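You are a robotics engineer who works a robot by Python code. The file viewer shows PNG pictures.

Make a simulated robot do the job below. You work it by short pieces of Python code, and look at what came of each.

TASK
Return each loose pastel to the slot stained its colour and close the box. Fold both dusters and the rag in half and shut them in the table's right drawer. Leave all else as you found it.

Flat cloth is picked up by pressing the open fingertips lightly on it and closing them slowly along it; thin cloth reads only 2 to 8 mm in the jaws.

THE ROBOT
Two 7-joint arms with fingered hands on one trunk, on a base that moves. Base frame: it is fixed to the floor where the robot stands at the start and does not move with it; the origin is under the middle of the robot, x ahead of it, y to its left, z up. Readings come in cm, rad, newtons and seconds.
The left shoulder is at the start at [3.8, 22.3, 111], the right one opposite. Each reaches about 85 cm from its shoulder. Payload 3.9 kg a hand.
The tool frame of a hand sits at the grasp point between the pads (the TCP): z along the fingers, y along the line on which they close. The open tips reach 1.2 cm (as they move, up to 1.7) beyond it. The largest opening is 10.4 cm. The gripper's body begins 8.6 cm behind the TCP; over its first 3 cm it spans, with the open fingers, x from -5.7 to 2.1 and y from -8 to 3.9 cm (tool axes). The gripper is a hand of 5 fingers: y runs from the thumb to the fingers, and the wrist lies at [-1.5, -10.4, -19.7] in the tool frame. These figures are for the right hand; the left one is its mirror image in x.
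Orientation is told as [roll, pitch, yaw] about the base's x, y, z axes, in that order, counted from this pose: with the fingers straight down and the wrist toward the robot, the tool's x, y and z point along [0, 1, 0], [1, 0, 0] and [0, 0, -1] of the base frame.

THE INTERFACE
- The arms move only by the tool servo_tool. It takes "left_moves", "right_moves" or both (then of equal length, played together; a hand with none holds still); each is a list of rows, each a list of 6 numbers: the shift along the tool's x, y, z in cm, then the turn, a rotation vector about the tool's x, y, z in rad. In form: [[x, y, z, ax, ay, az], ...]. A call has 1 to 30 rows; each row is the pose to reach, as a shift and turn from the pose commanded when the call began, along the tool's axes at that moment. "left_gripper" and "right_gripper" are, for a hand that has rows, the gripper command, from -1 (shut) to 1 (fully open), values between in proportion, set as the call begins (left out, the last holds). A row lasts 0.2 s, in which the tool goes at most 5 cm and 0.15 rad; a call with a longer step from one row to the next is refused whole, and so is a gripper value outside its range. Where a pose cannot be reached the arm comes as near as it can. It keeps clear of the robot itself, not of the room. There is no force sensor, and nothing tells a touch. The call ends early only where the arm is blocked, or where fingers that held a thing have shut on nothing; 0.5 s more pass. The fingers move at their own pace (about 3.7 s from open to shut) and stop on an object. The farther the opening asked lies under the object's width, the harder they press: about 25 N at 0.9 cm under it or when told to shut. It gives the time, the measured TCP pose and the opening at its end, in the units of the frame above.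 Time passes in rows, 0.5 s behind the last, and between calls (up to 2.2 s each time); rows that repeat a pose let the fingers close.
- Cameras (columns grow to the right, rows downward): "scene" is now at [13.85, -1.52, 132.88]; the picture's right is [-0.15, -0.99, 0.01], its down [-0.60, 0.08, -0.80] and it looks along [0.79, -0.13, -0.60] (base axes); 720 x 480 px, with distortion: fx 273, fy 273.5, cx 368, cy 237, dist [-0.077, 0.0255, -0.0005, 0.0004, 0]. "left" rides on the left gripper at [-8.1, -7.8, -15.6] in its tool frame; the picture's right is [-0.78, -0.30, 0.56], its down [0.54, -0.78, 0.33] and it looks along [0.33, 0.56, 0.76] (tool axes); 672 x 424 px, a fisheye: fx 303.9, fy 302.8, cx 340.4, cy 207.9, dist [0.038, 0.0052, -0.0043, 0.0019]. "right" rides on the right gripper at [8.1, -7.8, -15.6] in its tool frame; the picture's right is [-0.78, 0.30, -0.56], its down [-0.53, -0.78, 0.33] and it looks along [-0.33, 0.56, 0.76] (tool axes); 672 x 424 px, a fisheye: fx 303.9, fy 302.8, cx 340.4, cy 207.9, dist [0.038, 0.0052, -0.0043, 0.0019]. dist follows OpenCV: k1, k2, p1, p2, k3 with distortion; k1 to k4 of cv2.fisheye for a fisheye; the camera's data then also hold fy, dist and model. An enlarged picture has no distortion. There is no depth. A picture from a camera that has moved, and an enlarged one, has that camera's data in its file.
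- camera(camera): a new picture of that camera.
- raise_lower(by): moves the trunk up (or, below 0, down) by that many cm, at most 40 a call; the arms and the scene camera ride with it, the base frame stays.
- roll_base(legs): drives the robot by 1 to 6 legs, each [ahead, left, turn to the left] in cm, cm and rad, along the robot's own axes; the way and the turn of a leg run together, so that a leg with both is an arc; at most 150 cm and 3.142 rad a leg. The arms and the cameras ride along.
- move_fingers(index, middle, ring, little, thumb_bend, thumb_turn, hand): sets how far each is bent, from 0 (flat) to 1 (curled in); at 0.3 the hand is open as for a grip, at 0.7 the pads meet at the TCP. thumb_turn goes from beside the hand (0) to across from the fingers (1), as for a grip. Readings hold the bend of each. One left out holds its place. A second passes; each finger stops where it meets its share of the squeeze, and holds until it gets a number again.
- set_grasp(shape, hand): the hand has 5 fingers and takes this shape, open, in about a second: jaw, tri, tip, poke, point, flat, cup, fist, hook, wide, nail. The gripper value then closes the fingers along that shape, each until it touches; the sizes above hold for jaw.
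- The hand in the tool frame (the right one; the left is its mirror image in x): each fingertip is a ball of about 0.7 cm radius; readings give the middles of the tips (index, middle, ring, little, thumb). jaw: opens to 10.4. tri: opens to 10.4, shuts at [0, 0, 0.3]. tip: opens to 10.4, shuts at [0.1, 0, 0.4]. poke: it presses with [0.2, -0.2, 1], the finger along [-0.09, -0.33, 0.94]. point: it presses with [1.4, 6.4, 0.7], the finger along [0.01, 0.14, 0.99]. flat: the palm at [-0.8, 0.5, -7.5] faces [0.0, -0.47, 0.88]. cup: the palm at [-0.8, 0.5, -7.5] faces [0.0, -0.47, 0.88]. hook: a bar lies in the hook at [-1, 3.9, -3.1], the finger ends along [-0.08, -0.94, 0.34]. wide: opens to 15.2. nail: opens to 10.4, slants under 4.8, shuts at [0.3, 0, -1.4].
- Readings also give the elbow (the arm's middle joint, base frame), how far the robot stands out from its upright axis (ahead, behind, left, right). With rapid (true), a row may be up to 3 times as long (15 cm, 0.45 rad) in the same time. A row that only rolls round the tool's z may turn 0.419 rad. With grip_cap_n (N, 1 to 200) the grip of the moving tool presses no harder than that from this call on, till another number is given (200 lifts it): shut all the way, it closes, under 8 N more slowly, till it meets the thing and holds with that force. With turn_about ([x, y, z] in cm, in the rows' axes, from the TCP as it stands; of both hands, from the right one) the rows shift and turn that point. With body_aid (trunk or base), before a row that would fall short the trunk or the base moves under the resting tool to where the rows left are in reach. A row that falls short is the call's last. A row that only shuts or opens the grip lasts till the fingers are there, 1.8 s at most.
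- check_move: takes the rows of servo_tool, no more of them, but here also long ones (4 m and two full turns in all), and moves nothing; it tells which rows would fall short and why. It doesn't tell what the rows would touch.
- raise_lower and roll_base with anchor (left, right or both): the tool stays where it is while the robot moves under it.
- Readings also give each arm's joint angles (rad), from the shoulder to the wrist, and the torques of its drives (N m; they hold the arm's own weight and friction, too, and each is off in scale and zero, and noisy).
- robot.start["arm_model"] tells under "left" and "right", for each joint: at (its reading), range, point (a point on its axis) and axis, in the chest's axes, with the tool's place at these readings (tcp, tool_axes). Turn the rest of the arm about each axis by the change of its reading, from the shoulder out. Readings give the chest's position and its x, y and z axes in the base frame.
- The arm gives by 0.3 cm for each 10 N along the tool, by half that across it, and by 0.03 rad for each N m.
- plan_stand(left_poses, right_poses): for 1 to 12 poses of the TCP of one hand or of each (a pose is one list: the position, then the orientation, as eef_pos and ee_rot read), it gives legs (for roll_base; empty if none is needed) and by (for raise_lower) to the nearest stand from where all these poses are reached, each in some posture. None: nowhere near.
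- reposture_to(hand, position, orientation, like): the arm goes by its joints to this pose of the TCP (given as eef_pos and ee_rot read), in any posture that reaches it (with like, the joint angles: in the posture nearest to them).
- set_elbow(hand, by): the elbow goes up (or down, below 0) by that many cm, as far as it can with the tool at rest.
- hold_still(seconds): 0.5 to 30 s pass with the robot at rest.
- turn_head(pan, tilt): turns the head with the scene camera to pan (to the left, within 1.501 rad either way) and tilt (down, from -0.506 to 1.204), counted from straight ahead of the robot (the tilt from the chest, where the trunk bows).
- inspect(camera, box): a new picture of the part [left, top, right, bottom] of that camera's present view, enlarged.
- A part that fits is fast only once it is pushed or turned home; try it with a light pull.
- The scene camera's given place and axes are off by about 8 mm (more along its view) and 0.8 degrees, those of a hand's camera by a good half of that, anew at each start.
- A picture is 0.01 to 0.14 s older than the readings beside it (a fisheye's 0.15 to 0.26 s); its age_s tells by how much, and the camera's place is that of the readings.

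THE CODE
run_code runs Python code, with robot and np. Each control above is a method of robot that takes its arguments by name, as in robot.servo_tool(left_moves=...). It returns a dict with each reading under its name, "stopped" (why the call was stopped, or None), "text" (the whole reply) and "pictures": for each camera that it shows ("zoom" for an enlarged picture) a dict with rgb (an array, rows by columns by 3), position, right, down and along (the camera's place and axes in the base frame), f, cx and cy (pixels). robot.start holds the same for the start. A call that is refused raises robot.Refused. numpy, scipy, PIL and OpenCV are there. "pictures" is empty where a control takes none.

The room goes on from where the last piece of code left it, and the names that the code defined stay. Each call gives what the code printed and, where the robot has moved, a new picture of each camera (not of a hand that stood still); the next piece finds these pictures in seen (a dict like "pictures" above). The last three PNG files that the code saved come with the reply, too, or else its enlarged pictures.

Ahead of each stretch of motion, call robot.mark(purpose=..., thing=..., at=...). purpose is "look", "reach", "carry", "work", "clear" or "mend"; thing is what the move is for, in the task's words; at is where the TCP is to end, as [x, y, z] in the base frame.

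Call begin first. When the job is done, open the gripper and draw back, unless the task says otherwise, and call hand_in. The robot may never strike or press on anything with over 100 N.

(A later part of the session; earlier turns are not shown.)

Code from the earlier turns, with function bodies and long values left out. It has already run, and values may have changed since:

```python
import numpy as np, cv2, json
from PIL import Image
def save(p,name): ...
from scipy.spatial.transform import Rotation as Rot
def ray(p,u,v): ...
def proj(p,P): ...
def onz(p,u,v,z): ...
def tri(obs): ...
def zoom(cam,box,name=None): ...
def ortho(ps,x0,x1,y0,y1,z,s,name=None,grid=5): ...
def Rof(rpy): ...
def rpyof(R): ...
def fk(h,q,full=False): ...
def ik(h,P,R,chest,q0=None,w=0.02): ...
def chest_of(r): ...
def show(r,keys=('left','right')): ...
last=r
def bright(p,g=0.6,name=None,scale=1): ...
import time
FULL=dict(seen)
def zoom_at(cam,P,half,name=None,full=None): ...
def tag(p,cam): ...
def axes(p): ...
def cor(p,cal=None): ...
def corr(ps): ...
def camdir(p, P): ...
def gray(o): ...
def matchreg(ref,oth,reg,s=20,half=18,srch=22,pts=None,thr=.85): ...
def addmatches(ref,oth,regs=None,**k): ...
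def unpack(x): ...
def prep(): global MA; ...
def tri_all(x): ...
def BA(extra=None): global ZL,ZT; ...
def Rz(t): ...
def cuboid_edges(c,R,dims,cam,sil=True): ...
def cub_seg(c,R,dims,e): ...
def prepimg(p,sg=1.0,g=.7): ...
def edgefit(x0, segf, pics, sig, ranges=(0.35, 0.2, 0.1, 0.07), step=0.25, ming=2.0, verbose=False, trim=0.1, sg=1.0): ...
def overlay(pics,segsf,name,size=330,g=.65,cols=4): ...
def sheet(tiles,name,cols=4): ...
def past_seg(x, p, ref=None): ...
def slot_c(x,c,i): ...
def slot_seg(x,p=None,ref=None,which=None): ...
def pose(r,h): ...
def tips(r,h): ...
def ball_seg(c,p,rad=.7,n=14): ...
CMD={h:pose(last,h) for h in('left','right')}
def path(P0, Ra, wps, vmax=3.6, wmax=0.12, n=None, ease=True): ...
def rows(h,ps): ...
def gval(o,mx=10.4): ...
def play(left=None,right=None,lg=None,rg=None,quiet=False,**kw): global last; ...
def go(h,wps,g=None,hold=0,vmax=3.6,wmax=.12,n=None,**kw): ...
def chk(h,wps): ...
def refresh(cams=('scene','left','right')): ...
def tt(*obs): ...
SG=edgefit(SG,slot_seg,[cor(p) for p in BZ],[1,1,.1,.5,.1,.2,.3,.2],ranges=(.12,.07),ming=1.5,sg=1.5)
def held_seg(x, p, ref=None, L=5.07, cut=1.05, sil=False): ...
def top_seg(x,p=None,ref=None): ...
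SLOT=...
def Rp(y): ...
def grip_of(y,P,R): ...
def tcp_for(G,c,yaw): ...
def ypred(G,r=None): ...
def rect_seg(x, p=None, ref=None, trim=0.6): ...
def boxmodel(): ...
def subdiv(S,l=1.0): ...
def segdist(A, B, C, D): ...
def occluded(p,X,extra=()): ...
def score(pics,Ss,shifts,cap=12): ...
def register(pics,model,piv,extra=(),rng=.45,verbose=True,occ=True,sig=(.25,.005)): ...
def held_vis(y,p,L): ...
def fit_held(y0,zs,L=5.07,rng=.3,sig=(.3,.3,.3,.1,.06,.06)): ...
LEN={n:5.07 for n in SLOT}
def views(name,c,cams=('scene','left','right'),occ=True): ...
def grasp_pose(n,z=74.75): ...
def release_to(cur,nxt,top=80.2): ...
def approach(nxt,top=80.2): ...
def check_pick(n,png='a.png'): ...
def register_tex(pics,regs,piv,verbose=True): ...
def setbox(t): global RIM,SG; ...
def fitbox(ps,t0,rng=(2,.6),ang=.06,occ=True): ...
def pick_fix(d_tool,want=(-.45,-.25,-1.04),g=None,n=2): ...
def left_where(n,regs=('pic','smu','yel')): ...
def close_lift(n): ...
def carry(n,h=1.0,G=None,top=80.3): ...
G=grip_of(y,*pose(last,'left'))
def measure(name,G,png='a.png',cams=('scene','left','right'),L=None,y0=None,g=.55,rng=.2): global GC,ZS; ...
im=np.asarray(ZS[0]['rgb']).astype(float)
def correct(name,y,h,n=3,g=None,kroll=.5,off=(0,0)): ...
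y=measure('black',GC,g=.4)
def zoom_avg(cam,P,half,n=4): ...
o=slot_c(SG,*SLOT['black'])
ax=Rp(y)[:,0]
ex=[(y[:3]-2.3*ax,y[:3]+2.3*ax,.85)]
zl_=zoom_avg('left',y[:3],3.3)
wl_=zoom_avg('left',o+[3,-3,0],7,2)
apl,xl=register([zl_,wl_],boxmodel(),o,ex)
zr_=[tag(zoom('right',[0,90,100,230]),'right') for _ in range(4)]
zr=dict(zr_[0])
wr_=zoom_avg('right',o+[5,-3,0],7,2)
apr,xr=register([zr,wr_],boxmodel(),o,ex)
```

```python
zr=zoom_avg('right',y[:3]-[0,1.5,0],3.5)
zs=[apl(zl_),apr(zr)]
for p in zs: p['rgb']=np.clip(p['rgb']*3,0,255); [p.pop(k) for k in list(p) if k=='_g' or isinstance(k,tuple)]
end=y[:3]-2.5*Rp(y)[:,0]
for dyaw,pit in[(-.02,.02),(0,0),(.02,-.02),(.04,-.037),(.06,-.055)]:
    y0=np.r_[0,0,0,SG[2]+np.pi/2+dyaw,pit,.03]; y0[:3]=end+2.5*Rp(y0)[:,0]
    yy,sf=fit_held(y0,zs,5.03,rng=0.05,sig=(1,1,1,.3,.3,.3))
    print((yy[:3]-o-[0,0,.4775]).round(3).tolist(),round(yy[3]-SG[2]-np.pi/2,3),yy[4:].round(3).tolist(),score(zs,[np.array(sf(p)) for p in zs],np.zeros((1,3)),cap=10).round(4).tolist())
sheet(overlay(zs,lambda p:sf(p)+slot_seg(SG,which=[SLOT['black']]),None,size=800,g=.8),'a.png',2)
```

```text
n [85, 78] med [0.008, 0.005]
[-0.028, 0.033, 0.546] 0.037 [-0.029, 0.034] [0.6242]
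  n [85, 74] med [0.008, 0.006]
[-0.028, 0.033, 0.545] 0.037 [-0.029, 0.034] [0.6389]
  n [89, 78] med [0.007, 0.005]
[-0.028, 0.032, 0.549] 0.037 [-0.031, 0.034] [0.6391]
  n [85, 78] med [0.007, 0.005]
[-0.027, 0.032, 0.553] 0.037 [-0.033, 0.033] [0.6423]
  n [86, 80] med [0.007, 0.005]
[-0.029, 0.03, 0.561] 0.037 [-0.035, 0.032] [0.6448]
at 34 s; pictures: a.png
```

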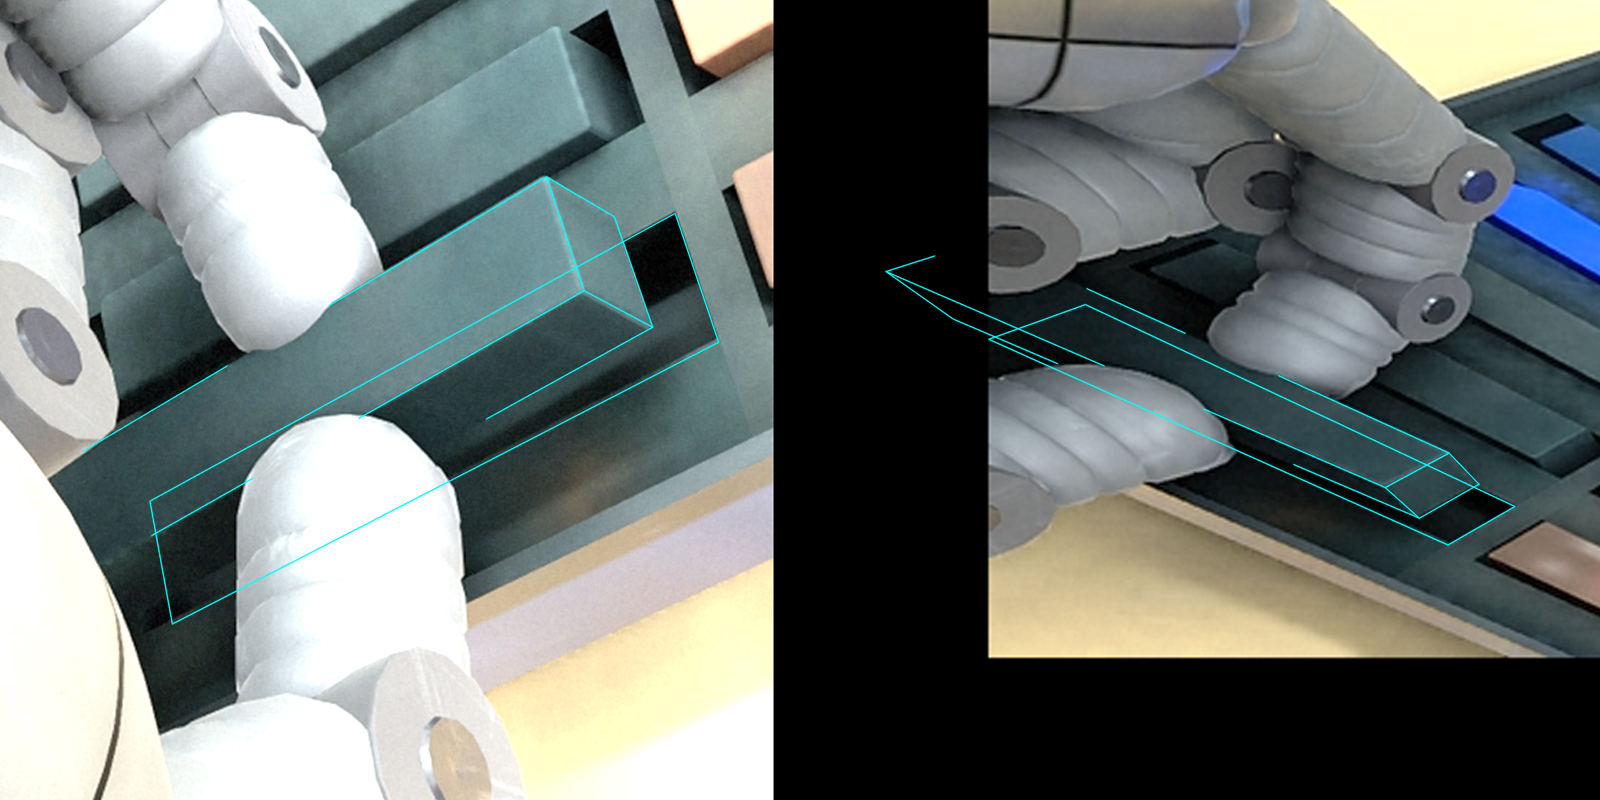

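```python
def measure(name,G,png='a.png',cams=('scene','left','right'),L=None,y0=None,g=.55,rng=.2,navg=2,gain=1,sp=.004):
    refresh(); o=slot_c(SG,*SLOT[name]); L=L or LEN[name]; given=y0 is not None
    y0=np.array(y0) if given else ypred(G)
    ax=Rp(y0)[:,0]; ex=[(y0[:3]-2.3*ax,y0[:3]+2.3*ax,.85)]; zs=[];regs={}
    for k in cams:
        p=cor(FULL[k]); ends=np.array([y0[:3]+s*ax for s in(-2.3,-1.6,1.6,2.3)])
        if k!='left' and occluded(p,ends).all(): continue
        z=zoom_avg(k,y0[:3],3.6,navg); w=zoom_avg(k,(o+np.array([SG[0],SG[1]-1.5,SG[3]]))/2,7,navg)
        ap,x=register([z,w],boxmodel(),o,ex,verbose=False,rng=.55); z=ap(z)
        z={a:b for a,b in z.items() if a!='_g' and not isinstance(a,tuple)}; z['rgb']=np.clip(z['rgb']*gain,0,255)
        zs.append(z); regs[k]=x; print(k,'reg',x[:3],x[3:].round(3).tolist(),end='; ')
    x=regs['left']; Rm=Rot.from_rotvec(x[3:]).as_matrix()
    if not given:
        y0[:3]=Rm.T@(y0[:3]-o-x[:3])+o; e=Rot.from_matrix(Rm.T@Rp(y0)).as_euler('xyz'); y0[3:]=e[::-1]
    pit=y0[4]; y,sf=fit_held(y0,zs,L,rng=rng,sig=(.5,.5,.5,.1,sp,.06)); y[4]=pit; y,sf=fit_held(y,zs,L,rng=0,sig=(.5,.5,.5,.1,sp,.06))
    t=overlay(zs,lambda p:sf(p)+slot_seg(SG,which=[SLOT[name]]),None,size=500,g=g); sheet(t,png,len(t))
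    d=Rz(SG[2]).T@(y[:3]-o); dy=(y[3]-SG[2])%np.pi-np.pi/2
    print(name,'vs slot: across %.3f along %.3f bottom above foam %.3f yaw %.4f pitch %.3f roll %.3f'%(d[0],d[1],d[2]-.4775,dy,y[4],y[5]))
    global GC,ZS
    P,R=pose(last,'left')
    GC=(R.T@(Rm@(y[:3]-o)+o+x[:3]-P),R.T@Rm@Rp(y)); ZS=zs; print('in hand',GC[0],GC[1][:,0].round(3).tolist())
    return y
P,R=pose(last,'left'); Rm=Rot.from_rotvec(xl[3:]).as_matrix(); GC=(R.T@(Rm@(yy[:3]-o)+o+xl[:3]-P),R.T@Rm@Rp(yy))
r=correct('black',yy,.45,n=2,kroll=0); print(last['left_fingertips'][::4],last['left_joint torques'])
y=measure('black',GC,g=.8,gain=3,navg=4,sp=.05)
```

```text
left at [113.07  65.01  76.46] rpy [0.003, -0.024, 0.049] err [-0.13  0.06  0.11] [0.001, -0.0, -0.002] open 0.48 elb [92.4, 92.2, 84.3] t 34.6
[[-0.36, 0.82, -1.24], [-0.17, -1.38, -1.55]] [8.36, 1.13, 3.12, 5.14, -0.72, 0.36, 0.07]
left reg [-0.33 -0.21 -0.18] [-0.006, 0.0, -0.001]; right reg [-0.02 -0.03  0.03] [-0.003, 0.003, 0.002];   n [91, 87] med [0.007, 0.007]
  n [87, 82] med [0.008, 0.007]
black vs slot: across 0.057 along 0.034 bottom above foam 0.454 yaw 0.0029 pitch -0.001 roll 0.037
in hand [-0.48 -0.37 -1.21] [0.999, 0.039, 0.009]
at 35 s; pictures: scene, a.png
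```

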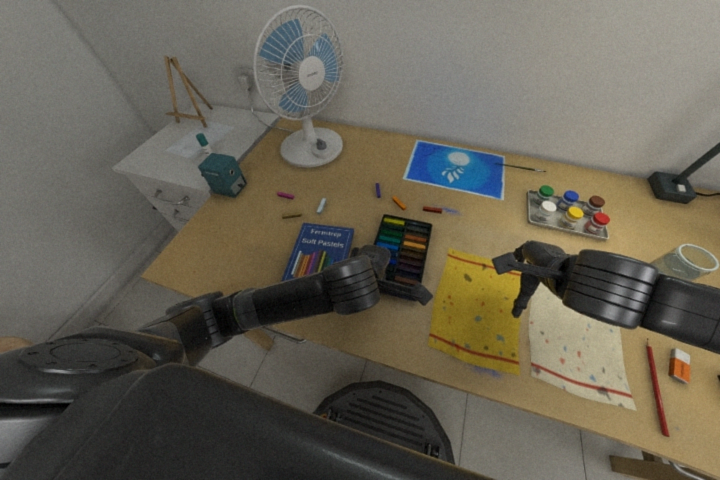

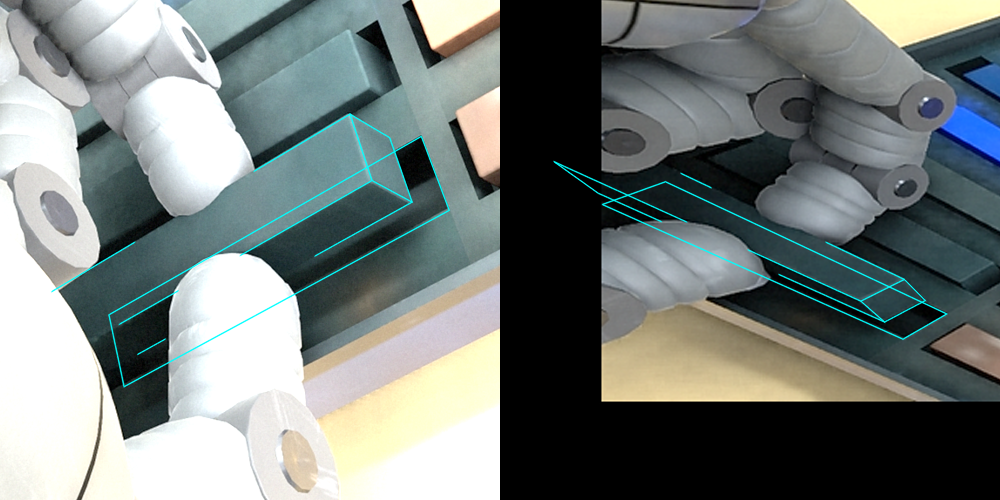

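```python
r=correct('black',y,.42,n=1,kroll=0,off=(-.05,0))
y=measure('black',GC,g=.8,gain=3,navg=3,sp=.02)
```

```text
left at [113.    64.94  76.37] rpy [0.003, -0.024, 0.049] err [-0.09  0.03  0.06] [0.001, -0.0, -0.002] open 0.48 elb [92.4, 92.2, 84.3] t 35.1
left reg [-0.34 -0.22 -0.28] [-0.006, 0.0, -0.001]; right reg [-0.04 -0.01  0.03] [-0.003, 0.003, 0.002];   n [93, 84] med [0.007, 0.007]
  n [89, 84] med [0.006, 0.007]
black vs slot: across 0.009 along -0.025 bottom above foam 0.462 yaw 0.0004 pitch 0.003 roll 0.029
in hand [-0.48 -0.37 -1.21] [0.999, 0.041, 0.013]
at 35 s; pictures: scene, a.png
```

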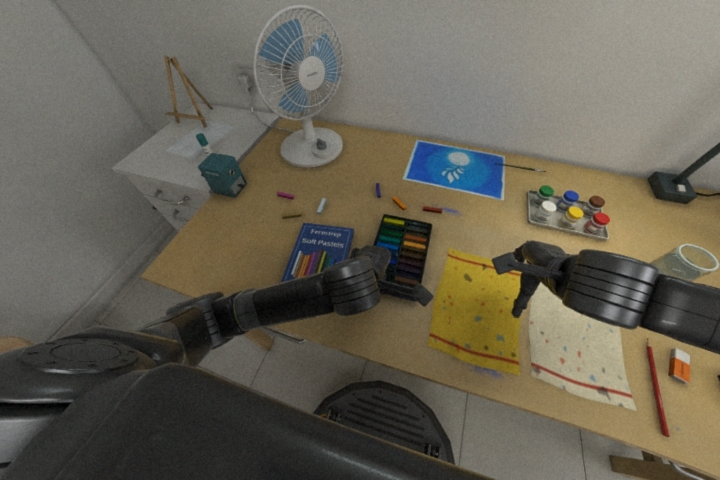

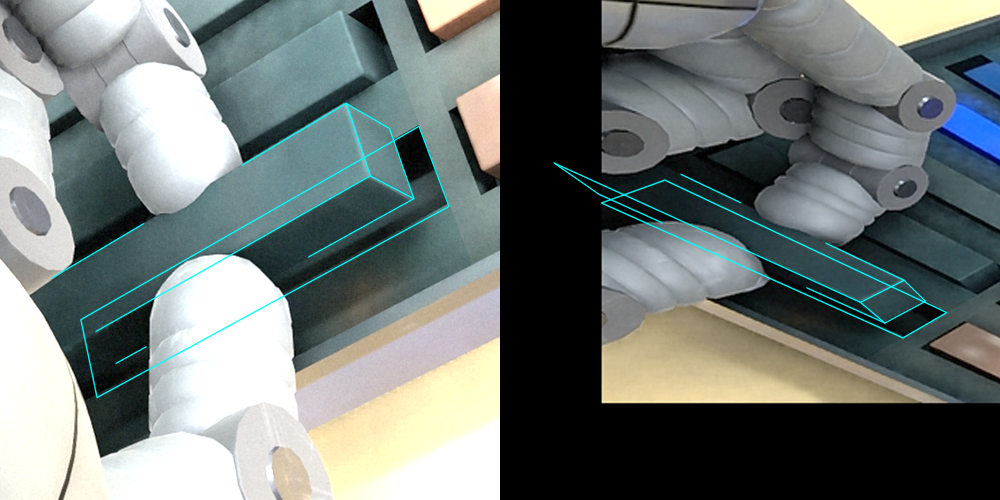

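```python
def release(cur,o=1.9):
    P,R=CMD['left']
    robot.mark(purpose='clear',thing=cur+' pastel',at=(P+[0,0,2.0]).tolist())
    play(left=[(P+[0,0,d],R) for d in(0,0,.6,2.0)],lg=gval(o))
def seat(n,png='a.png',gain=1,g=.55):
    refresh(); o=slot_c(SG,*SLOT[n]); zs=[]
    for k in('left','right'):
        z=cor(zoom_avg(k,o,5,2)); z['rgb']=np.clip(z['rgb']*gain,0,255); zs.append(z)
    Image.fromarray(np.hstack([bright(z,g) for z in zs])).save(png)
release('black'); seat('black',gain=3,g=.8)
```

```text
left at [113.    64.97  78.45] rpy [0.003, -0.024, 0.049] err [-0.09  0.06  0.14] [0.001, -0.0, -0.002] open 1.84 elb [93.3, 91.7, 84.5] t 37.3
at 37 s; pictures: scene, left, a.png
```

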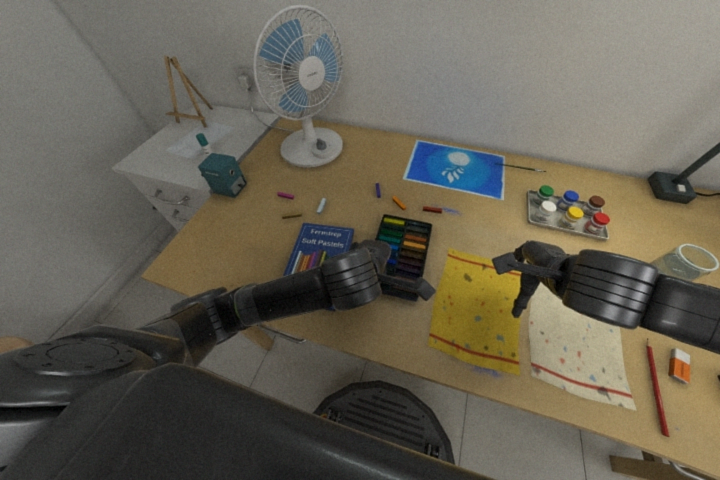

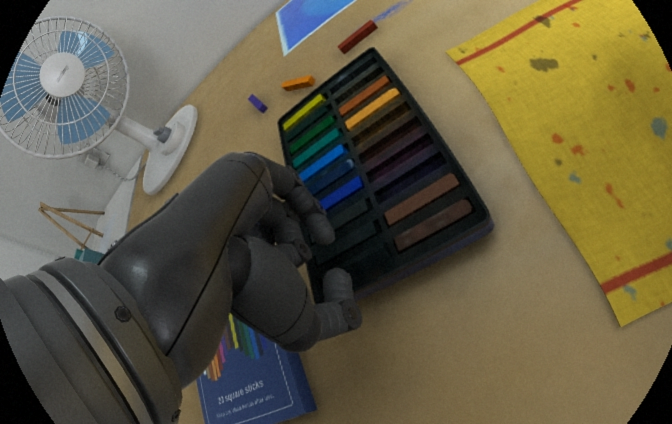

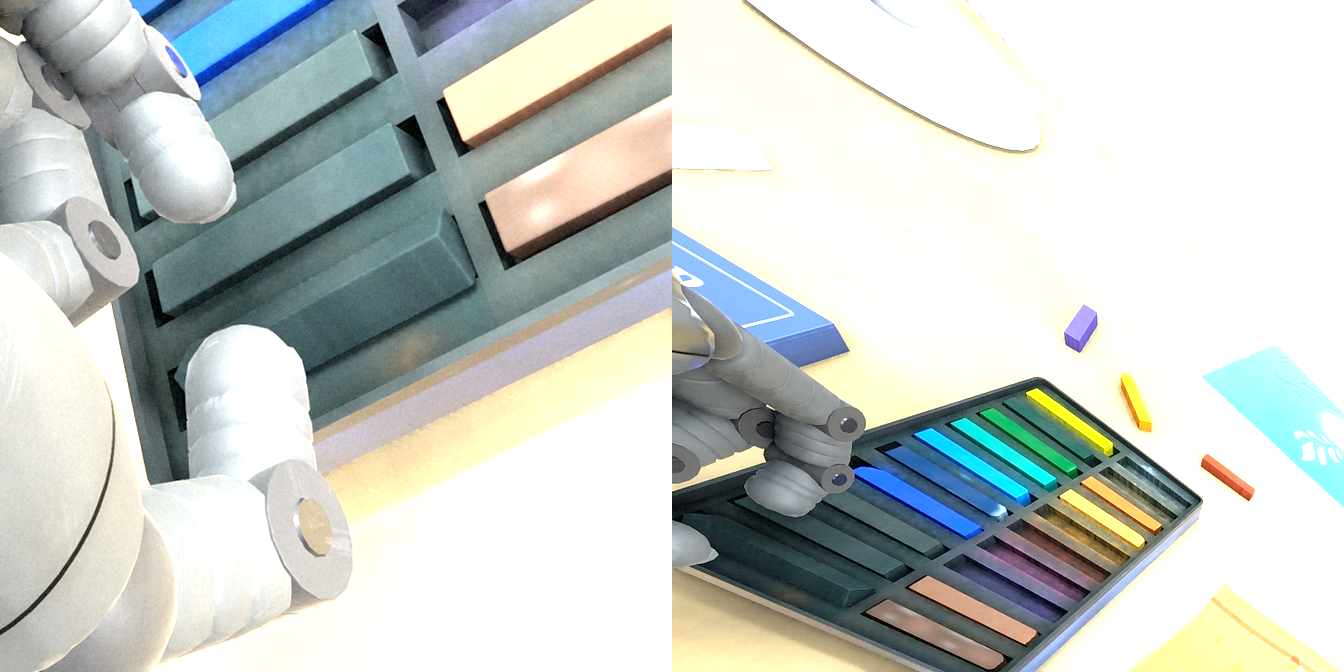

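```python
def slot_views(n,gain=1,navg=3,cams=('left','right'),half=3.6):
    refresh(); o=slot_c(SG,*SLOT[n]); ex=[(o+[0,-2.3,.2],o+[0,2.3,.2],.85)]; zs=[];regs={}
    for k in cams:
        z=zoom_avg(k,o,half,navg); w=zoom_avg(k,(o+np.array([SG[0],SG[1]-1.5,SG[3]]))/2,7,2)
        ap,x=register([z,w],boxmodel(),o,ex,verbose=False,rng=.55); z=ap(z); regs[k]=x; print(k,'reg',x[:3],x[3:].round(3).tolist())
        z={a:b for a,b in z.items() if a!='_g' and not isinstance(a,tuple)}; z['rgb']=np.clip(z['rgb']*gain,0,255); zs.append(z)
    return zs,regs
zs,regs=slot_views('black',gain=3); o=slot_c(SG,*SLOT['black'])
def fit_top(y0,zs,L,zmin):
    y0=np.array(y0,float); loc={}
    for p in zs:
        S=subdiv(held_seg(y0,p,y0,L=L,cut=0),.5); v=held_vis(y0,p,L)&(S[:,:,2].min(1)>zmin); loc[id(p)]=(S[v]-y0[:3])@Rp(y0)
    segf=lambda y,p,ref:loc[id(p)]@Rp(y).T+y[:3]
    y=edgefit(y0,segf,zs,(.5,.5,.5,.03,.05,.3),ranges=(.2,.14,.1,.06,.05),step=.12,ming=1.5,sg=1.3)
    sf=lambda p:list(segf(y,p,y)); return y,sf,score(zs,[np.array(sf(p)) for p in zs],np.zeros((1,3)),cap=10)[0]
res=[]
for ro in(.5,.65,.785,.92,1.07):
    y,sf,sc=fit_top(np.r_[o+[0,0,.14],SG[2]+np.pi/2,0,ro],zs,5.03,o[2]); res.append((sc,y,sf)); print(ro,y[:3]-o,y[3:].round(3),round(sc,3))
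sc,y,sf=max(res,key=lambda t:t[0])
sheet(overlay(zs,lambda p:sf(p)+slot_seg(SG,which=[SLOT['black']]),None,size=800,g=.8),'a.png',2)
```

```text
left reg [-0.28 -0.11  0.08] [-0.004, 0.001, -0.002]
right reg [-0.02  0.01  0.03] [-0.002, 0.002, 0.001]
0.5 [ 0.03 -0.17  0.16] [ 1.58 -0.01  0.74] 0.553
0.65 [ 0.02 -0.17  0.17] [ 1.58 -0.02  0.74] 0.515
0.785 [ 0.02 -0.17  0.17] [ 1.58 -0.02  0.74] 0.522
0.92 [ 0.03 -0.17  0.16] [ 1.58 -0.01  0.74] 0.524
1.07 [-0.16 -0.16  0.18] [ 1.58 -0.02  1.02] 0.541
at 37 s; pictures: a.png
```

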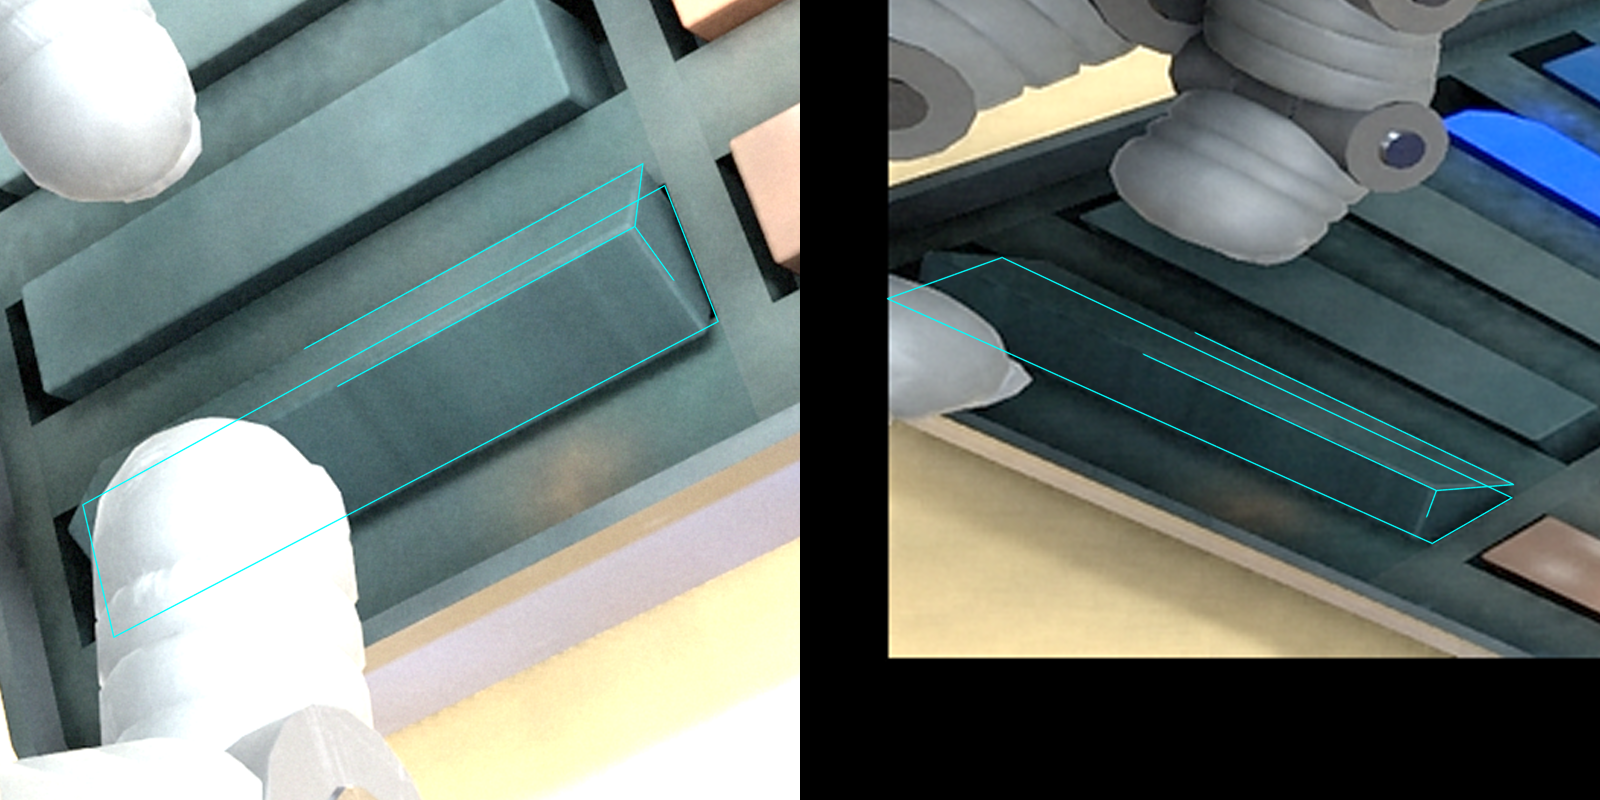

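```python
import os; print(os.cpu_count())
def sim2d(q0,balls,T,mu,muf,env,dt=2.5e-4,rec=False,kf=25.):
    # units cm, N, s. q0 (N,3): x,z,theta. balls(t)->list of (centre (N,2), radius). env: rectangles (x0,x1,ztop)
    N=len(q0);q=q0.copy();v=np.zeros((N,3));m=8e-5;I=m*.955**2/6;h=.4775;k=50.;c=.03
    E=np.array(env); loc=np.array([[1,1],[1,-1],[-1,-1],[-1,1]])*h
    ec=np.array([(x,z) for x0,x1,z in env for x in(x0,x1) if abs(x)<2 and z>-.1])
    nb=len(balls(0.)); nc=4*len(E)+len(ec)+nb; s=np.zeros((N,nc)); bx=np.zeros(N); bv=np.zeros(N); out=[]; fmax=np.zeros(N)
    MU=np.c_[np.repeat(mu[:,None],nc-nb,1),np.repeat(muf[:,None],nb,1)]; K=np.r_[[k]*(nc-nb),[kf]*nb]
    pb=np.stack([b[0] for b in balls(0.)],1); rad=np.array([b[1] for b in balls(0.)])
    for it in range(int(T/dt)):
        cs,sn=np.cos(q[:,2:3]),np.sin(q[:,2:3])
        rx=cs*loc[:,0]-sn*loc[:,1];rz=sn*loc[:,0]+cs*loc[:,1]
        px=(q[:,:1]+rx-bx[:,None])[:,:,None];pz=(q[:,1:2]+rz)[:,:,None]
        dl,dr,dz=px-E[:,0],E[:,1]-px,E[:,2]-pz+0*px; pen=np.minimum(np.minimum(dl,dr),dz)
        nx=np.where(pen==dz,0,np.where(pen==dl,-1.,1.)).reshape(N,-1);nz=(pen==dz).reshape(N,-1)*1.;pen=pen.reshape(N,-1)
        RX=np.repeat(rx,len(E),1);RZ=np.repeat(rz,len(E),1)
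        b=np.stack([b[0] for b in balls(it*dt)],1); vb=(b-pb)/dt; pb=b
        ox=np.c_[ec[:,0]+bx[:,None],b[...,0]]-q[:,:1];oz=np.c_[ec[:,1]+0*bx[:,None],b[...,1]]-q[:,1:2]
        lx=cs*ox+sn*oz;lz=-sn*ox+cs*oz;ax,az=abs(lx)-h,abs(lz)-h
        ex,ez=np.maximum(ax,0),np.maximum(az,0);do=np.hypot(ex,ez);ins=do<1e-9;sd=np.where(ins,np.maximum(ax,az),do)
        ux=np.where(ins,ax>az,ex/(do+1e-12))*np.sign(lx);uz=np.where(ins,ax<=az,ez/(do+1e-12))*np.sign(lz)
        wx,wz=cs*ux-sn*uz,sn*ux+cs*uz
        pen=np.c_[pen,np.r_[[0]*len(ec),rad]-sd];nx=np.c_[nx,-wx];nz=np.c_[nz,-wz];RX=np.c_[RX,ox-sd*wx];RZ=np.c_[RZ,oz-sd*wz]
        vx=v[:,:1]-v[:,2:3]*RZ;vz=v[:,1:2]+v[:,2:3]*RX; vx[:,:-nb]-=bv[:,None]; vx[:,-nb:]-=vb[...,0];vz[:,-nb:]-=vb[...,1]
        vn=vx*nx+vz*nz;vt=-vx*nz+vz*nx;fn=np.maximum(K*pen-c*vn,0)*(pen>0)
        s+=vt*dt; lim=MU*fn; s=np.clip(s,-lim/K,lim/K); ft=np.clip(-K*s-c*.5*vt,-lim,lim)
        fx=fn*nx-ft*nz;fz=fn*nz+ft*nx
        v+=dt*np.c_[fx.sum(1)/m,fz.sum(1)/m-981,(RX*fz-RZ*fx).sum(1)/I];q+=v*dt
        Fx=-fx[:,:-nb].sum(1);Fz=fz[:,:-nb].sum(1);cap=.5*(1.8+np.maximum(Fz,0)); bv+=dt*Fx/1.8e-3; bv=np.sign(bv)*np.maximum(abs(bv)-dt*cap/1.8e-3,0); bx+=bv*dt
        fmax=np.maximum(fmax,fn[:,-nb:].max(1))
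        if rec and it%200==0: out.append(np.c_[q,bx])
    q[:,0]-=bx
    return q,bx,fmax,np.array(out)
ENV=[(-1.54,-.5475,0),(.5475,4,0),(-3,3,-.69),(-1.54,-1.28,.45),(1.46,2.42,.27)]
rng=np.random.default_rng(0)
def runpaths(W,q0,M,T=1.2,Ts=.25,err=.05,r=.7,env=ENV,rec=False):
    W=np.array(W,float);Pn,K,_=W.shape;N=Pn*M; Wn=np.repeat(W,M,0)+np.tile(rng.normal(0,err,(M,1,2)),(Pn,1,1))
    mu=np.tile(np.linspace(.35,1.05,M),Pn);muf=np.tile(rng.uniform(.8,1.5,M),Pn)
    def balls(t):
        u=min(t/T,1-1e-9)*(K-1);i=int(u);return [(Wn[:,i]+(u-i)*(Wn[:,i+1]-Wn[:,i]),r)]
    q,bx,fm,out=sim2d(np.tile(q0,(N,1)).astype(float),balls,T+Ts,mu,muf,env,rec=rec)
    return q.reshape(Pn,M,3),bx.reshape(Pn,M),fm.reshape(Pn,M),out
t0=time.time()
W=[[(1.2,1.2),(.85,1.0),(.5,1.0),(.3,1.0),(.3,1.0),(1.,1.8)],
   [(1.2,1.2),(.85,.95),(.6,1.2),(.3,1.2),(.1,1.1),(1.,1.8)],
   [(.9,1.5),(.5,1.3),(0,1.45),(-.5,1.55),(-.8,1.55),(-.8,2.2)],
   [(1.2,1.2),(.9,.85),(.8,1.05),(.6,1.15),(.25,1.15),(1.,1.8)]]
q,bx,fm,_=runpaths(W,[0,.135,np.pi/4],8); print(time.time()-t0)
for i in range(len(W)): print(i,'x',q[i,:,0],'z',q[i,:,1],'th',np.degrees(q[i,:,2]).round(),'bx',bx[i],'f',fm[i].round(1),sep='\n  ')
```

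```text
2
0.8857672214508057
0
  x
  [0.01 0.01 0.01 0.01 0.01 0.01 0.01 0.01]
  z
  [0.13 0.13 0.13 0.13 0.13 0.13 0.13 0.13]
  th
  [46. 46. 46. 46. 46. 46. 46. 46.]
  bx
  [-0.4  -0.35 -0.4  -0.26 -0.5  -0.42 -0.51 -0.49]
  f
  [1.8 1.9 1.9 2.1 1.6 1.9 1.9 1.7]
1
  x
  [0.   0.   0.   0.   0.01 0.01 0.01 0.01]
  z
  [0.13 0.13 0.13 0.13 0.13 0.13 0.13 0.13]
  th
  [45. 45. 45. 46. 46. 47. 46. 46.]
  bx
  [-0.    0.    0.    0.   -0.65 -0.57 -0.64 -0.63]
  f
  [6.6 6.1 6.6 5.1 1.7 2.  2.2 1.9]
2
  x
  [-0.8   0.01  0.02  0.02  0.02  0.03  0.02  0.01]
  z
  [0.48 0.13 0.13 0.13 0.13 0.13 0.13 0.13]
  th
  [90. 47. 48. 47. 48. 49. 48. 47.]
  bx
  [0. 0. 0. 0. 0. 0. 0. 0.]
  f
  [2.9 3.3 3.3 1.9 4.6 3.6 3.6 4.1]
3
  x
  [-0.01  0.    0.    0.    0.01  0.02  0.01  0.01]
  z
  [0.13 0.13 0.13 0.13 0.13 0.13 0.13 0.13]
  th
  [43. 45. 46. 46. 46. 47. 46. 46.]
  bx
  [-0.32 -0.   -0.41  0.   -0.52 -0.44 -0.49 -0.51]
  f
  [2.2 4.  1.6 3.  1.6 1.5 2.  1.7]
at 37 s; pictures: none, as the robot has not moved
```

```python
def envpen(W,r=.7,env=ENV):
    W=np.array(W);X=np.concatenate([W[:,:-1]+t*(W[:,1:]-W[:,:-1]) for t in(0,.33,.66,1)],1);p=0
    for x0,x1,z in env:
        d=np.hypot(np.maximum(np.maximum(x0-X[...,0],X[...,0]-x1),0),np.maximum(X[...,1]-z,0)); p=np.maximum(p,(r+.05-d).max(1))
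    return np.maximum(p,0)
def cem(W0,q0,scoref,it=7,Pn=50,M=10,sd=.18,T=1.3,err=.07,r=.7,env=ENV):
    mean=np.array(W0,float);S=np.full(mean.shape,sd);S[0]=.05;S[-1]=.1
    for k in range(it):
        W=mean+S*rng.normal(size=(Pn,)+mean.shape);W[0]=mean
        q,bx,fm,_=runpaths(W,q0,M,T=T,err=err,r=r,env=env)
        s=scoref(q); sc=s.mean(1)-.5*abs(bx).mean(1)-.02*fm.mean(1)-4*envpen(W,r,env)
        el=np.argsort(-sc)[:Pn//6]; m0=(sc[0],s[0].mean()); mean=W[el].mean(0);S=.5*S+.5*W[el].std(0)+.01
        print(k,np.round(m0,2),sc[el[0]].round(2),end=' | ')
    print(); print(mean.round(2).tolist()); return mean
seated=lambda q:((q[...,1]<-.15)&(abs(q[...,0])<.2))*1.
flatout=lambda q:((abs(q[...,1]-.4775)<.06)&(abs(q[...,0])>.6))*1.
t0=time.time()
W1=cem([(.9,1.6),(.5,1.25),(0,1.35),(-.4,1.35),(-.7,1.35),(-.6,2.2)],[0,.135,np.pi/4],lambda q:1.3*seated(q)+flatout(q),it=6);print(time.time()-t0)
q,bx,fm,_=runpaths([W1],[0,.135,np.pi/4],24,T=1.3,err=.07);print(q[0,:,0],np.degrees(q[0,:,2]).round(),bx[0],fm[0].round(1),sep='\n')
```

```text
0 [-0.14  0.  ] 0.37 | 1 [0.16 0.3 ] 0.21 | 2 [0.25 0.4 ] 0.37 | 3 [0.19 0.4 ] 0.51 | 4 [0.28 0.4 ] 0.4 | 5 [0.21 0.3 ] 0.56 | 
[[1.04, 1.63], [0.79, 0.85], [0.03, 1.43], [-0.61, 1.72], [-0.58, 1.46], [-0.61, 2.08]]
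18.676326990127563
[-0.8  -0.72 -0.8  -0.77 -0.64 -0.62 -0.78 -0.78 -0.66 -0.57 -0.8  -0.77  0.01  0.    0.01 -0.    0.02  0.    0.01  0.01  0.01  0.01  0.01  0.02]
[90. 90. 90. 90. 90. 90. 90. 90. 90. 90. 90. 90. 47. 45. 46. 45. 47. 46. 47. 47. 46. 46. 47. 48.]
[-0.22 -0.12 -0.29 -0.22 -0.04  0.   -0.34 -0.31 -0.09 -0.23 -0.3  -0.35 -0.21  0.   -0.1  -0.29 -0.12 -0.32 -0.15 -0.29 -0.33 -0.29 -0.27 -0.15]
[4.  2.8 4.4 3.6 2.3 2.  4.4 4.  2.2 3.2 4.6 4.3 6.5 0.1 5.9 6.4 6.3 7.2 6.1 6.8 6.2 7.2 6.1 6.4]
at 37 s; pictures: none, as the robot has not moved
```

```python
t0=time.time()
out1=lambda q:1.2*seated(q)+((q[...,0]>.75)&(q[...,0]<1.5)&(q[...,1]>.4))*1.
W2=cem([(-.9,1.7),(-.5,1.35),(.0,1.5),(.45,1.55),(.7,1.55),(1.0,1.6),(1.3,1.6),(1.2,2.4)],[0,.135,np.pi/4],out1,it=12,r=.8,T=1.6,Pn=60,sd=.15);print(time.time()-t0)
q,bx,fm,_=runpaths([W2],[0,.135,np.pi/4],24,T=1.6,err=.07,r=.8);print(q[0,:,0],q[0,:,1],np.degrees(q[0,:,2]).round(),bx[0],fm[0].round(1),sep='\n')
```

```text
0 [-0.1  0. ] 0.8 | 1 [0.8 0.9] 0.82 | 2 [0.69 0.8 ] 0.88 | 3 [0.88 1.  ] 0.88 | 4 [0.89 1.  ] 0.89 | 5 [0.87 1.  ] 0.9 | 6 [0.9 1. ] 0.91 | 7 [0.9 1. ] 0.9 | 8 [0.9 1. ] 0.92 | 9 [0.81 0.9 ] 0.91 | 10 [0.9 1. ] 0.91 | 11 [0.92 1.  ] 0.93 | 
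[[-0.76, 1.69], [-0.26, 1.37], [0.13, 1.51], [0.41, 1.57], [0.58, 1.6], [1.0, 1.64], [2.0, 1.67], [1.36, 2.55]]
52.946667194366455
[1.04 1.04 1.02 1.03 1.01 1.02 1.01 1.01 1.02 1.02 1.03 1.03 1.02 1.03 1.02 1.02 1.02 1.02 1.02 1.04 1.02 1.03 1.02 1.02]
[0.62 0.62 0.61 0.62 0.61 0.61 0.61 0.61 0.61 0.61 0.62 0.62 0.61 0.61 0.61 0.61 0.61 0.61 0.61 0.62 0.61 0.62 0.61 0.61]
[-69. -68. -69. -69. -70. -69. -70. -70. -69. -69. -69. -69. -70. -69. -69. -69. -70. -69. -69. -69. -70. -69. -69. -70.]
[0. 0. 0. 0. 0. 0. 0. 0. 0. 0. 0. 0. 0. 0. 0. 0. 0. 0. 0. 0. 0. 0. 0. 0.]
[4.  5.3 3.3 3.3 3.9 5.3 3.8 2.5 1.4 3.3 2.6 5.  3.9 3.4 4.8 4.3 6.2 2.9 4.4 5.  4.2 5.5 1.7 3.4]
at 37 s; pictures: none, as the robot has not moved
```

```python
def line(z0,z1,x1=1.3): return [(-1.0,z0),(-.5,z0),(0,(z0+z1)/2),(.5,z1),((.5+x1)/2,z1),(x1,z1),(x1-.2,2.6)]
Ws=[line(a,b,x1) for x1 in(1.0,1.5) for a,b in[(1.3,1.3),(1.4,1.4),(1.5,1.5),(1.55,1.55),(1.6,1.6),(1.3,1.55),(1.4,1.65),(1.3,1.75)]]
q,bx,fm,_=runpaths(Ws,[0,.15,np.pi/4],12,T=1.6,err=.02,r=.8)
for i,w in enumerate(Ws): print(w[0][1],w[4][1],w[5][0],'x',q[i,:,0].round(1),'bx',abs(bx[i]).max().round(2),'f',fm[i].max().round(1))
print(last['left_fingertips'],last['left_opening'])
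```

```text
1.3 1.3 1.0 x [-0. -0. -0. -0. -0. -0. -0. -0. -0. -0. -0. -0.] bx 0.0 f 10.1
1.4 1.4 1.0 x [-0. -0. -0. -0. -0. -0. -0. -0. -0. -0. -0. -0.] bx 0.0 f 7.9
1.5 1.5 1.0 x [-0. -0. -0. -0. -0. -0. -0. -0. -0. -0. -0. -0.] bx 0.0 f 5.6
1.55 1.55 1.0 x [-0. -0. -0. -0. -0. -0. -0. -0. -0. -0. -0. -0.] bx 0.0 f 4.4
1.6 1.6 1.0 x [-0. -0. -0. -0. -0. -0. -0. -0. -0. -0. -0. -0.] bx 0.0 f 3.2
1.3 1.55 1.0 x [ 1. -0. -0. -0. -0. -0. -0. -0. -0. -0. -0. -0.] bx 0.0 f 5.9
1.4 1.65 1.0 x [ 1. -0. -0. -0. -0. -0. -0. -0. -0. -0. -0. -0.] bx 0.0 f 4.2
1.3 1.75 1.0 x [ 0.9  0.9  1.  -0.  -0.  -0.  -0.  -0.  -0.  -0.  -0.  -0. ] bx 0.0 f 3.5
1.3 1.3 1.5 x [-0. -0. -0. -0. -0. -0. -0. -0. -0. -0. -0. -0.] bx 0.0 f 10.1
1.4 1.4 1.5 x [-0. -0. -0.  1. -0. -0. -0. -0. -0. -0. -0. -0.] bx 0.0 f 7.9
1.5 1.5 1.5 x [-0. -0. -0. -0. -0. -0. -0. -0. -0. -0. -0. -0.] bx 0.0 f 5.6
1.55 1.55 1.5 x [-0. -0. -0. -0. -0. -0. -0. -0. -0. -0. -0. -0.] bx 0.0 f 4.4
1.6 1.6 1.5 x [-0. -0. -0. -0. -0. -0. -0. -0. -0. -0. -0. -0.] bx 0.0 f 3.2
1.3 1.55 1.5 x [ 0.7  1.1  1.   1.  -0.  -0.   1.  -0.   1.  -0.  -0.  -0. ] bx 0.0 f 6.3
1.4 1.65 1.5 x [ 0.7  1.   1.   1.   1.  -0.   1.  -0.   1.  -0.  -0.   1. ] bx 0.0 f 4.5
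1.3 1.75 1.5 x [ 0.7  0.8  1.   1.   1.  -0.   1.  -0.   1.   1.  -0.   1. ] bx 0.0 f 4.5
[[-0.34, 1.68, -1.34], [0.82, -0.32, -4.81], [2.5, -0.67, -5.57], [3.7, -0.76, -6.18], [-0.14, -1.69, -1.53]] 1.84
at 37 s; pictures: none, as the robot has not moved
```

```python
def line(z0,z1,x1): return [(-1.0,z0),(-.4,z0),(.2,(z0+z1)/2),(.8,z1),((.8+x1)/2,z1),(x1,z1),(x1+.3,2.6)]
Ws=[line(a,b,x1) for x1 in(1.8,2.2,2.8) for a,b in[(1.3,1.3),(1.4,1.4),(1.5,1.5),(1.6,1.6),(1.7,1.7),(1.3,1.6),(1.4,1.7),(1.5,1.8),(1.4,1.9)]]
q,bx,fm,_=runpaths(Ws,[0,.15,np.pi/4],12,T=1.8,err=.02,r=.8)
for i,w in enumerate(Ws): print(w[0][1],w[4][1],w[5][0],'x',q[i,:,0].round(1),'bx',abs(bx[i]).max().round(2),'f',fm[i].max().round(1))
```

```text
1.3 1.3 1.8 x [0.9 0.7 1.  1.  1.  1.  0.9 0.9 0.9 1.  1.  1. ] bx 0.0 f 10.8
1.4 1.4 1.8 x [0.9 1.  1.  1.  1.  1.  1.  1.  1.  1.  1.  1. ] bx 0.0 f 8.6
1.5 1.5 1.8 x [1. 1. 1. 1. 1. 1. 1. 1. 1. 1. 1. 1.] bx 0.0 f 6.4
1.6 1.6 1.8 x [ 1. -0. -0.  1. -0.  1.  1.  1.  1. -0.  0. -0.] bx 0.0 f 3.9
1.7 1.7 1.8 x [-0. -0. -0. -0. -0. -0. -0. -0. -0. -0. -0. -0.] bx 0.0 f 0.0
1.3 1.6 1.8 x [-0.  1.  1.  1.  1.  1.  1.  1.  1.  1.  1.  1.] bx 0.0 f 6.6
1.4 1.7 1.8 x [-0.  1.  1.  1.  1.  1.  1.  1.  1.  1.  1.  1.] bx 0.0 f 4.4
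1.5 1.8 1.8 x [ 1.  0.  1.  1. -0.  1.  1.  1.  1.  1.  1. -0.] bx 0.0 f 2.3
1.4 1.9 1.8 x [ 0.  0.  1.  1. -0.  1.  1.  1.  1.  1.  1.  1.] bx 0.0 f 2.5
1.3 1.3 2.2 x [0.9 0.9 1.  1.  1.  1.  0.9 0.9 0.9 1.  1.  1. ] bx 0.0 f 10.8
1.4 1.4 2.2 x [0.9 1.  1.  1.  1.  1.  1.  1.  1.  1.  1.  1. ] bx 0.0 f 8.6
1.5 1.5 2.2 x [0.9 1.  1.  1.  1.  1.  1.  1.  1.  1.  1.  1. ] bx 0.0 f 6.4
1.6 1.6 2.2 x [ 1. -0. -0.  1. -0.  1.  1.  1.  1. -0.  0. -0.] bx 0.0 f 3.9
1.7 1.7 2.2 x [-0. -0. -0. -0. -0. -0. -0. -0. -0. -0. -0. -0.] bx 0.0 f 0.0
1.3 1.6 2.2 x [1.1 1.  1.  1.  1.  1.  1.  1.  1.  1.  1.  1. ] bx 0.0 f 6.6
1.4 1.7 2.2 x [1.2 1.  1.  1.  1.  1.  1.  1.  1.  1.  1.  1. ] bx 0.0 f 4.4
1.5 1.8 2.2 x [ 1.  0.  1.  1. -0.  1.  1.  1.  1.  1.  1. -0.] bx 0.0 f 2.3
1.4 1.9 2.2 x [ 0.   0.   1.   1.  -0.   1.   1.   1.1  1.1  1.   1.   1. ] bx 0.0 f 2.5
1.3 1.3 2.8 x [0.9 0.9 1.  1.  1.  1.  0.9 0.9 0.9 1.  1.  1. ] bx 0.0 f 10.8
1.4 1.4 2.8 x [0.9 1.  1.  1.  1.  1.  1.  1.  1.  1.  1.  1. ] bx 0.0 f 8.6
1.5 1.5 2.8 x [0.9 1.  1.  1.  1.  1.  1.  1.  1.  1.  1.  1. ] bx 0.0 f 6.4
1.6 1.6 2.8 x [ 1. -0. -0.  1. -0.  1.  1.  1.  1. -0.  0. -0.] bx 0.0 f 3.9
1.7 1.7 2.8 x [-0. -0. -0. -0. -0. -0. -0. -0. -0. -0. -0. -0.] bx 0.0 f 0.0
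1.3 1.6 2.8 x [1.1 1.  1.  1.  1.  1.  1.  1.  1.  1.  1.  1. ] bx 0.0 f 6.6
1.4 1.7 2.8 x [ 1.2  1.   1.   1.   1.   1.  -0.   1.   1.   1.   1.  -0. ] bx 0.0 f 4.4
1.5 1.8 2.8 x [ 1.  0.  1.  1. -0.  1.  1.  0. -0.  1.  1. -0.] bx 0.0 f 2.3
1.4 1.9 2.8 x [ 0.   0.   1.   1.  -0.   1.   1.1  0.  -0.   1.   1.   1. ] bx 0.0 f 2.5
at 37 s; pictures: none, as the robot has not moved
```

```python
def thumb_sim(W,M=16,T=1.8,err=.06):
    W=np.array(W,float);K=len(W);Wn=W[None]+rng.normal(0,err,(M,1,2));mu=np.linspace(.35,1.05,M);muf=rng.uniform(.8,1.5,M)
    def balls(t):
        u=min(t/T,1-1e-9)*(K-1);i=int(u);c=Wn[:,i]+(u-i)*(Wn[:,i+1]-Wn[:,i]);return [(c,.78),(c+[-.5,.12],.76),(c+[-1.,.24],.76),(c+[.3,-.68],.12)]
    q,bx,fm,_=sim2d(np.tile([0,.15,np.pi/4],(M,1)).astype(float),balls,T+.25,mu,muf,ENV,kf=14.); print(q[:,0].round(1),abs(bx).max().round(2),fm.max().round(1))
for a,b,x1 in[(1.35,1.55,1.4),(1.35,1.55,1.8),(1.35,1.7,1.8),(1.35,1.7,2.2),(1.5,1.7,1.8),(1.4,1.4,1.8)]: print(a,b,x1,end=' ');thumb_sim(line(a,b,x1))
VOFF=np.array([-.18,.03,.085])
def tip_true(i,x,o):
    P,R=pose(last,'left'); Rm=Rot.from_rotvec(x[3:]).as_matrix(); return Rm.T@(P+R@(np.array(last['left_fingertips'][i])+VOFF)-o-x[:3])+o
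o=slot_c(SG,*SLOT['black']); R=Rof([0,-.05,.02])
want=o+Rz(SG[2])@np.array([-1.0,-.17,1.38]); Pt=want+[-.32,-.2,-.22]-R@(np.array(last['left_fingertips'][4])+VOFF)-[-.09,.04,.09]
print(Pt,CMD['left'][0])
robot.mark(purpose='mend',thing='black pastel',at=Pt.tolist())
r=go('left',[(Pt+[0,0,.8],R),(Pt,R)],n=3)
zs,regs=slot_views('black',gain=3,navg=2); print('thumb',tip_true(4,regs['left'],o)-o,'index',tip_true(0,regs['left'],o)-o)
t4,t0_=tip_true(4,regs['left'],o),tip_true(0,regs['left'],o)
sheet(overlay(zs,lambda p:ball_seg(t4,p,.78)+ball_seg(t0_,p)+slot_seg(SG,which=[SLOT['black']]),None,size=700,g=1),'a.png',2)
```

```text
1.35 1.55 1.4 [ 1.   0.8  1.   1.   1.   1.   1.  -0.   1.   1.   1.   1.   1.   1.   1.   1. ] 0.48 4.5
1.35 1.55 1.8 [1.1 0.9 1.  1.  1.  1.  1.  1.  1.  1.  1.  1.  1.  1.  1.  1. ] 0.47 4.8
1.35 1.7 1.8 [1.1 1.  1.  1.  1.  1.  1.  1.  1.  1.  1.  1.  1.  1.  1.  1. ] 0.08 3.5
1.35 1.7 2.2 [ 1.1  1.   1.   1.   1.   1.   1.   1.   1.   1.   1.   1.   1.1  1.1  1.1 -0. ] 0.0 3.2
1.5 1.7 1.8 [ 1.  1.  1.  1.  1.  1.  1.  1.  1.  1.  1.  1.  1.  1.  1. -0.] 0.0 3.9
1.4 1.4 1.8 [1.2 1.2 1.  1.  1.  1.  1.  1.  1.  0.9 1.  0.9 0.9 1.  1.  1. ] 0.03 5.5
[113.46  64.62  76.62] [113.09  64.91  78.31]
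left at [113.34  64.6   76.7 ] rpy [0.004, -0.054, 0.019] err [-0.12 -0.02  0.08] [0.004, -0.004, -0.001] open 1.8 elb [92.6, 92.4, 84.6] t 38.5
left reg [-0.35 -0.22 -0.24] [-0.005, -0.002, -0.003]
right reg [-0.01 -0.    0.06] [-0.002, 0.002, 0.001]
thumb [-1.   -0.23  1.38] index [ 2.38 -0.35  1.36]
at 39 s; pictures: scene, left, a.png
```

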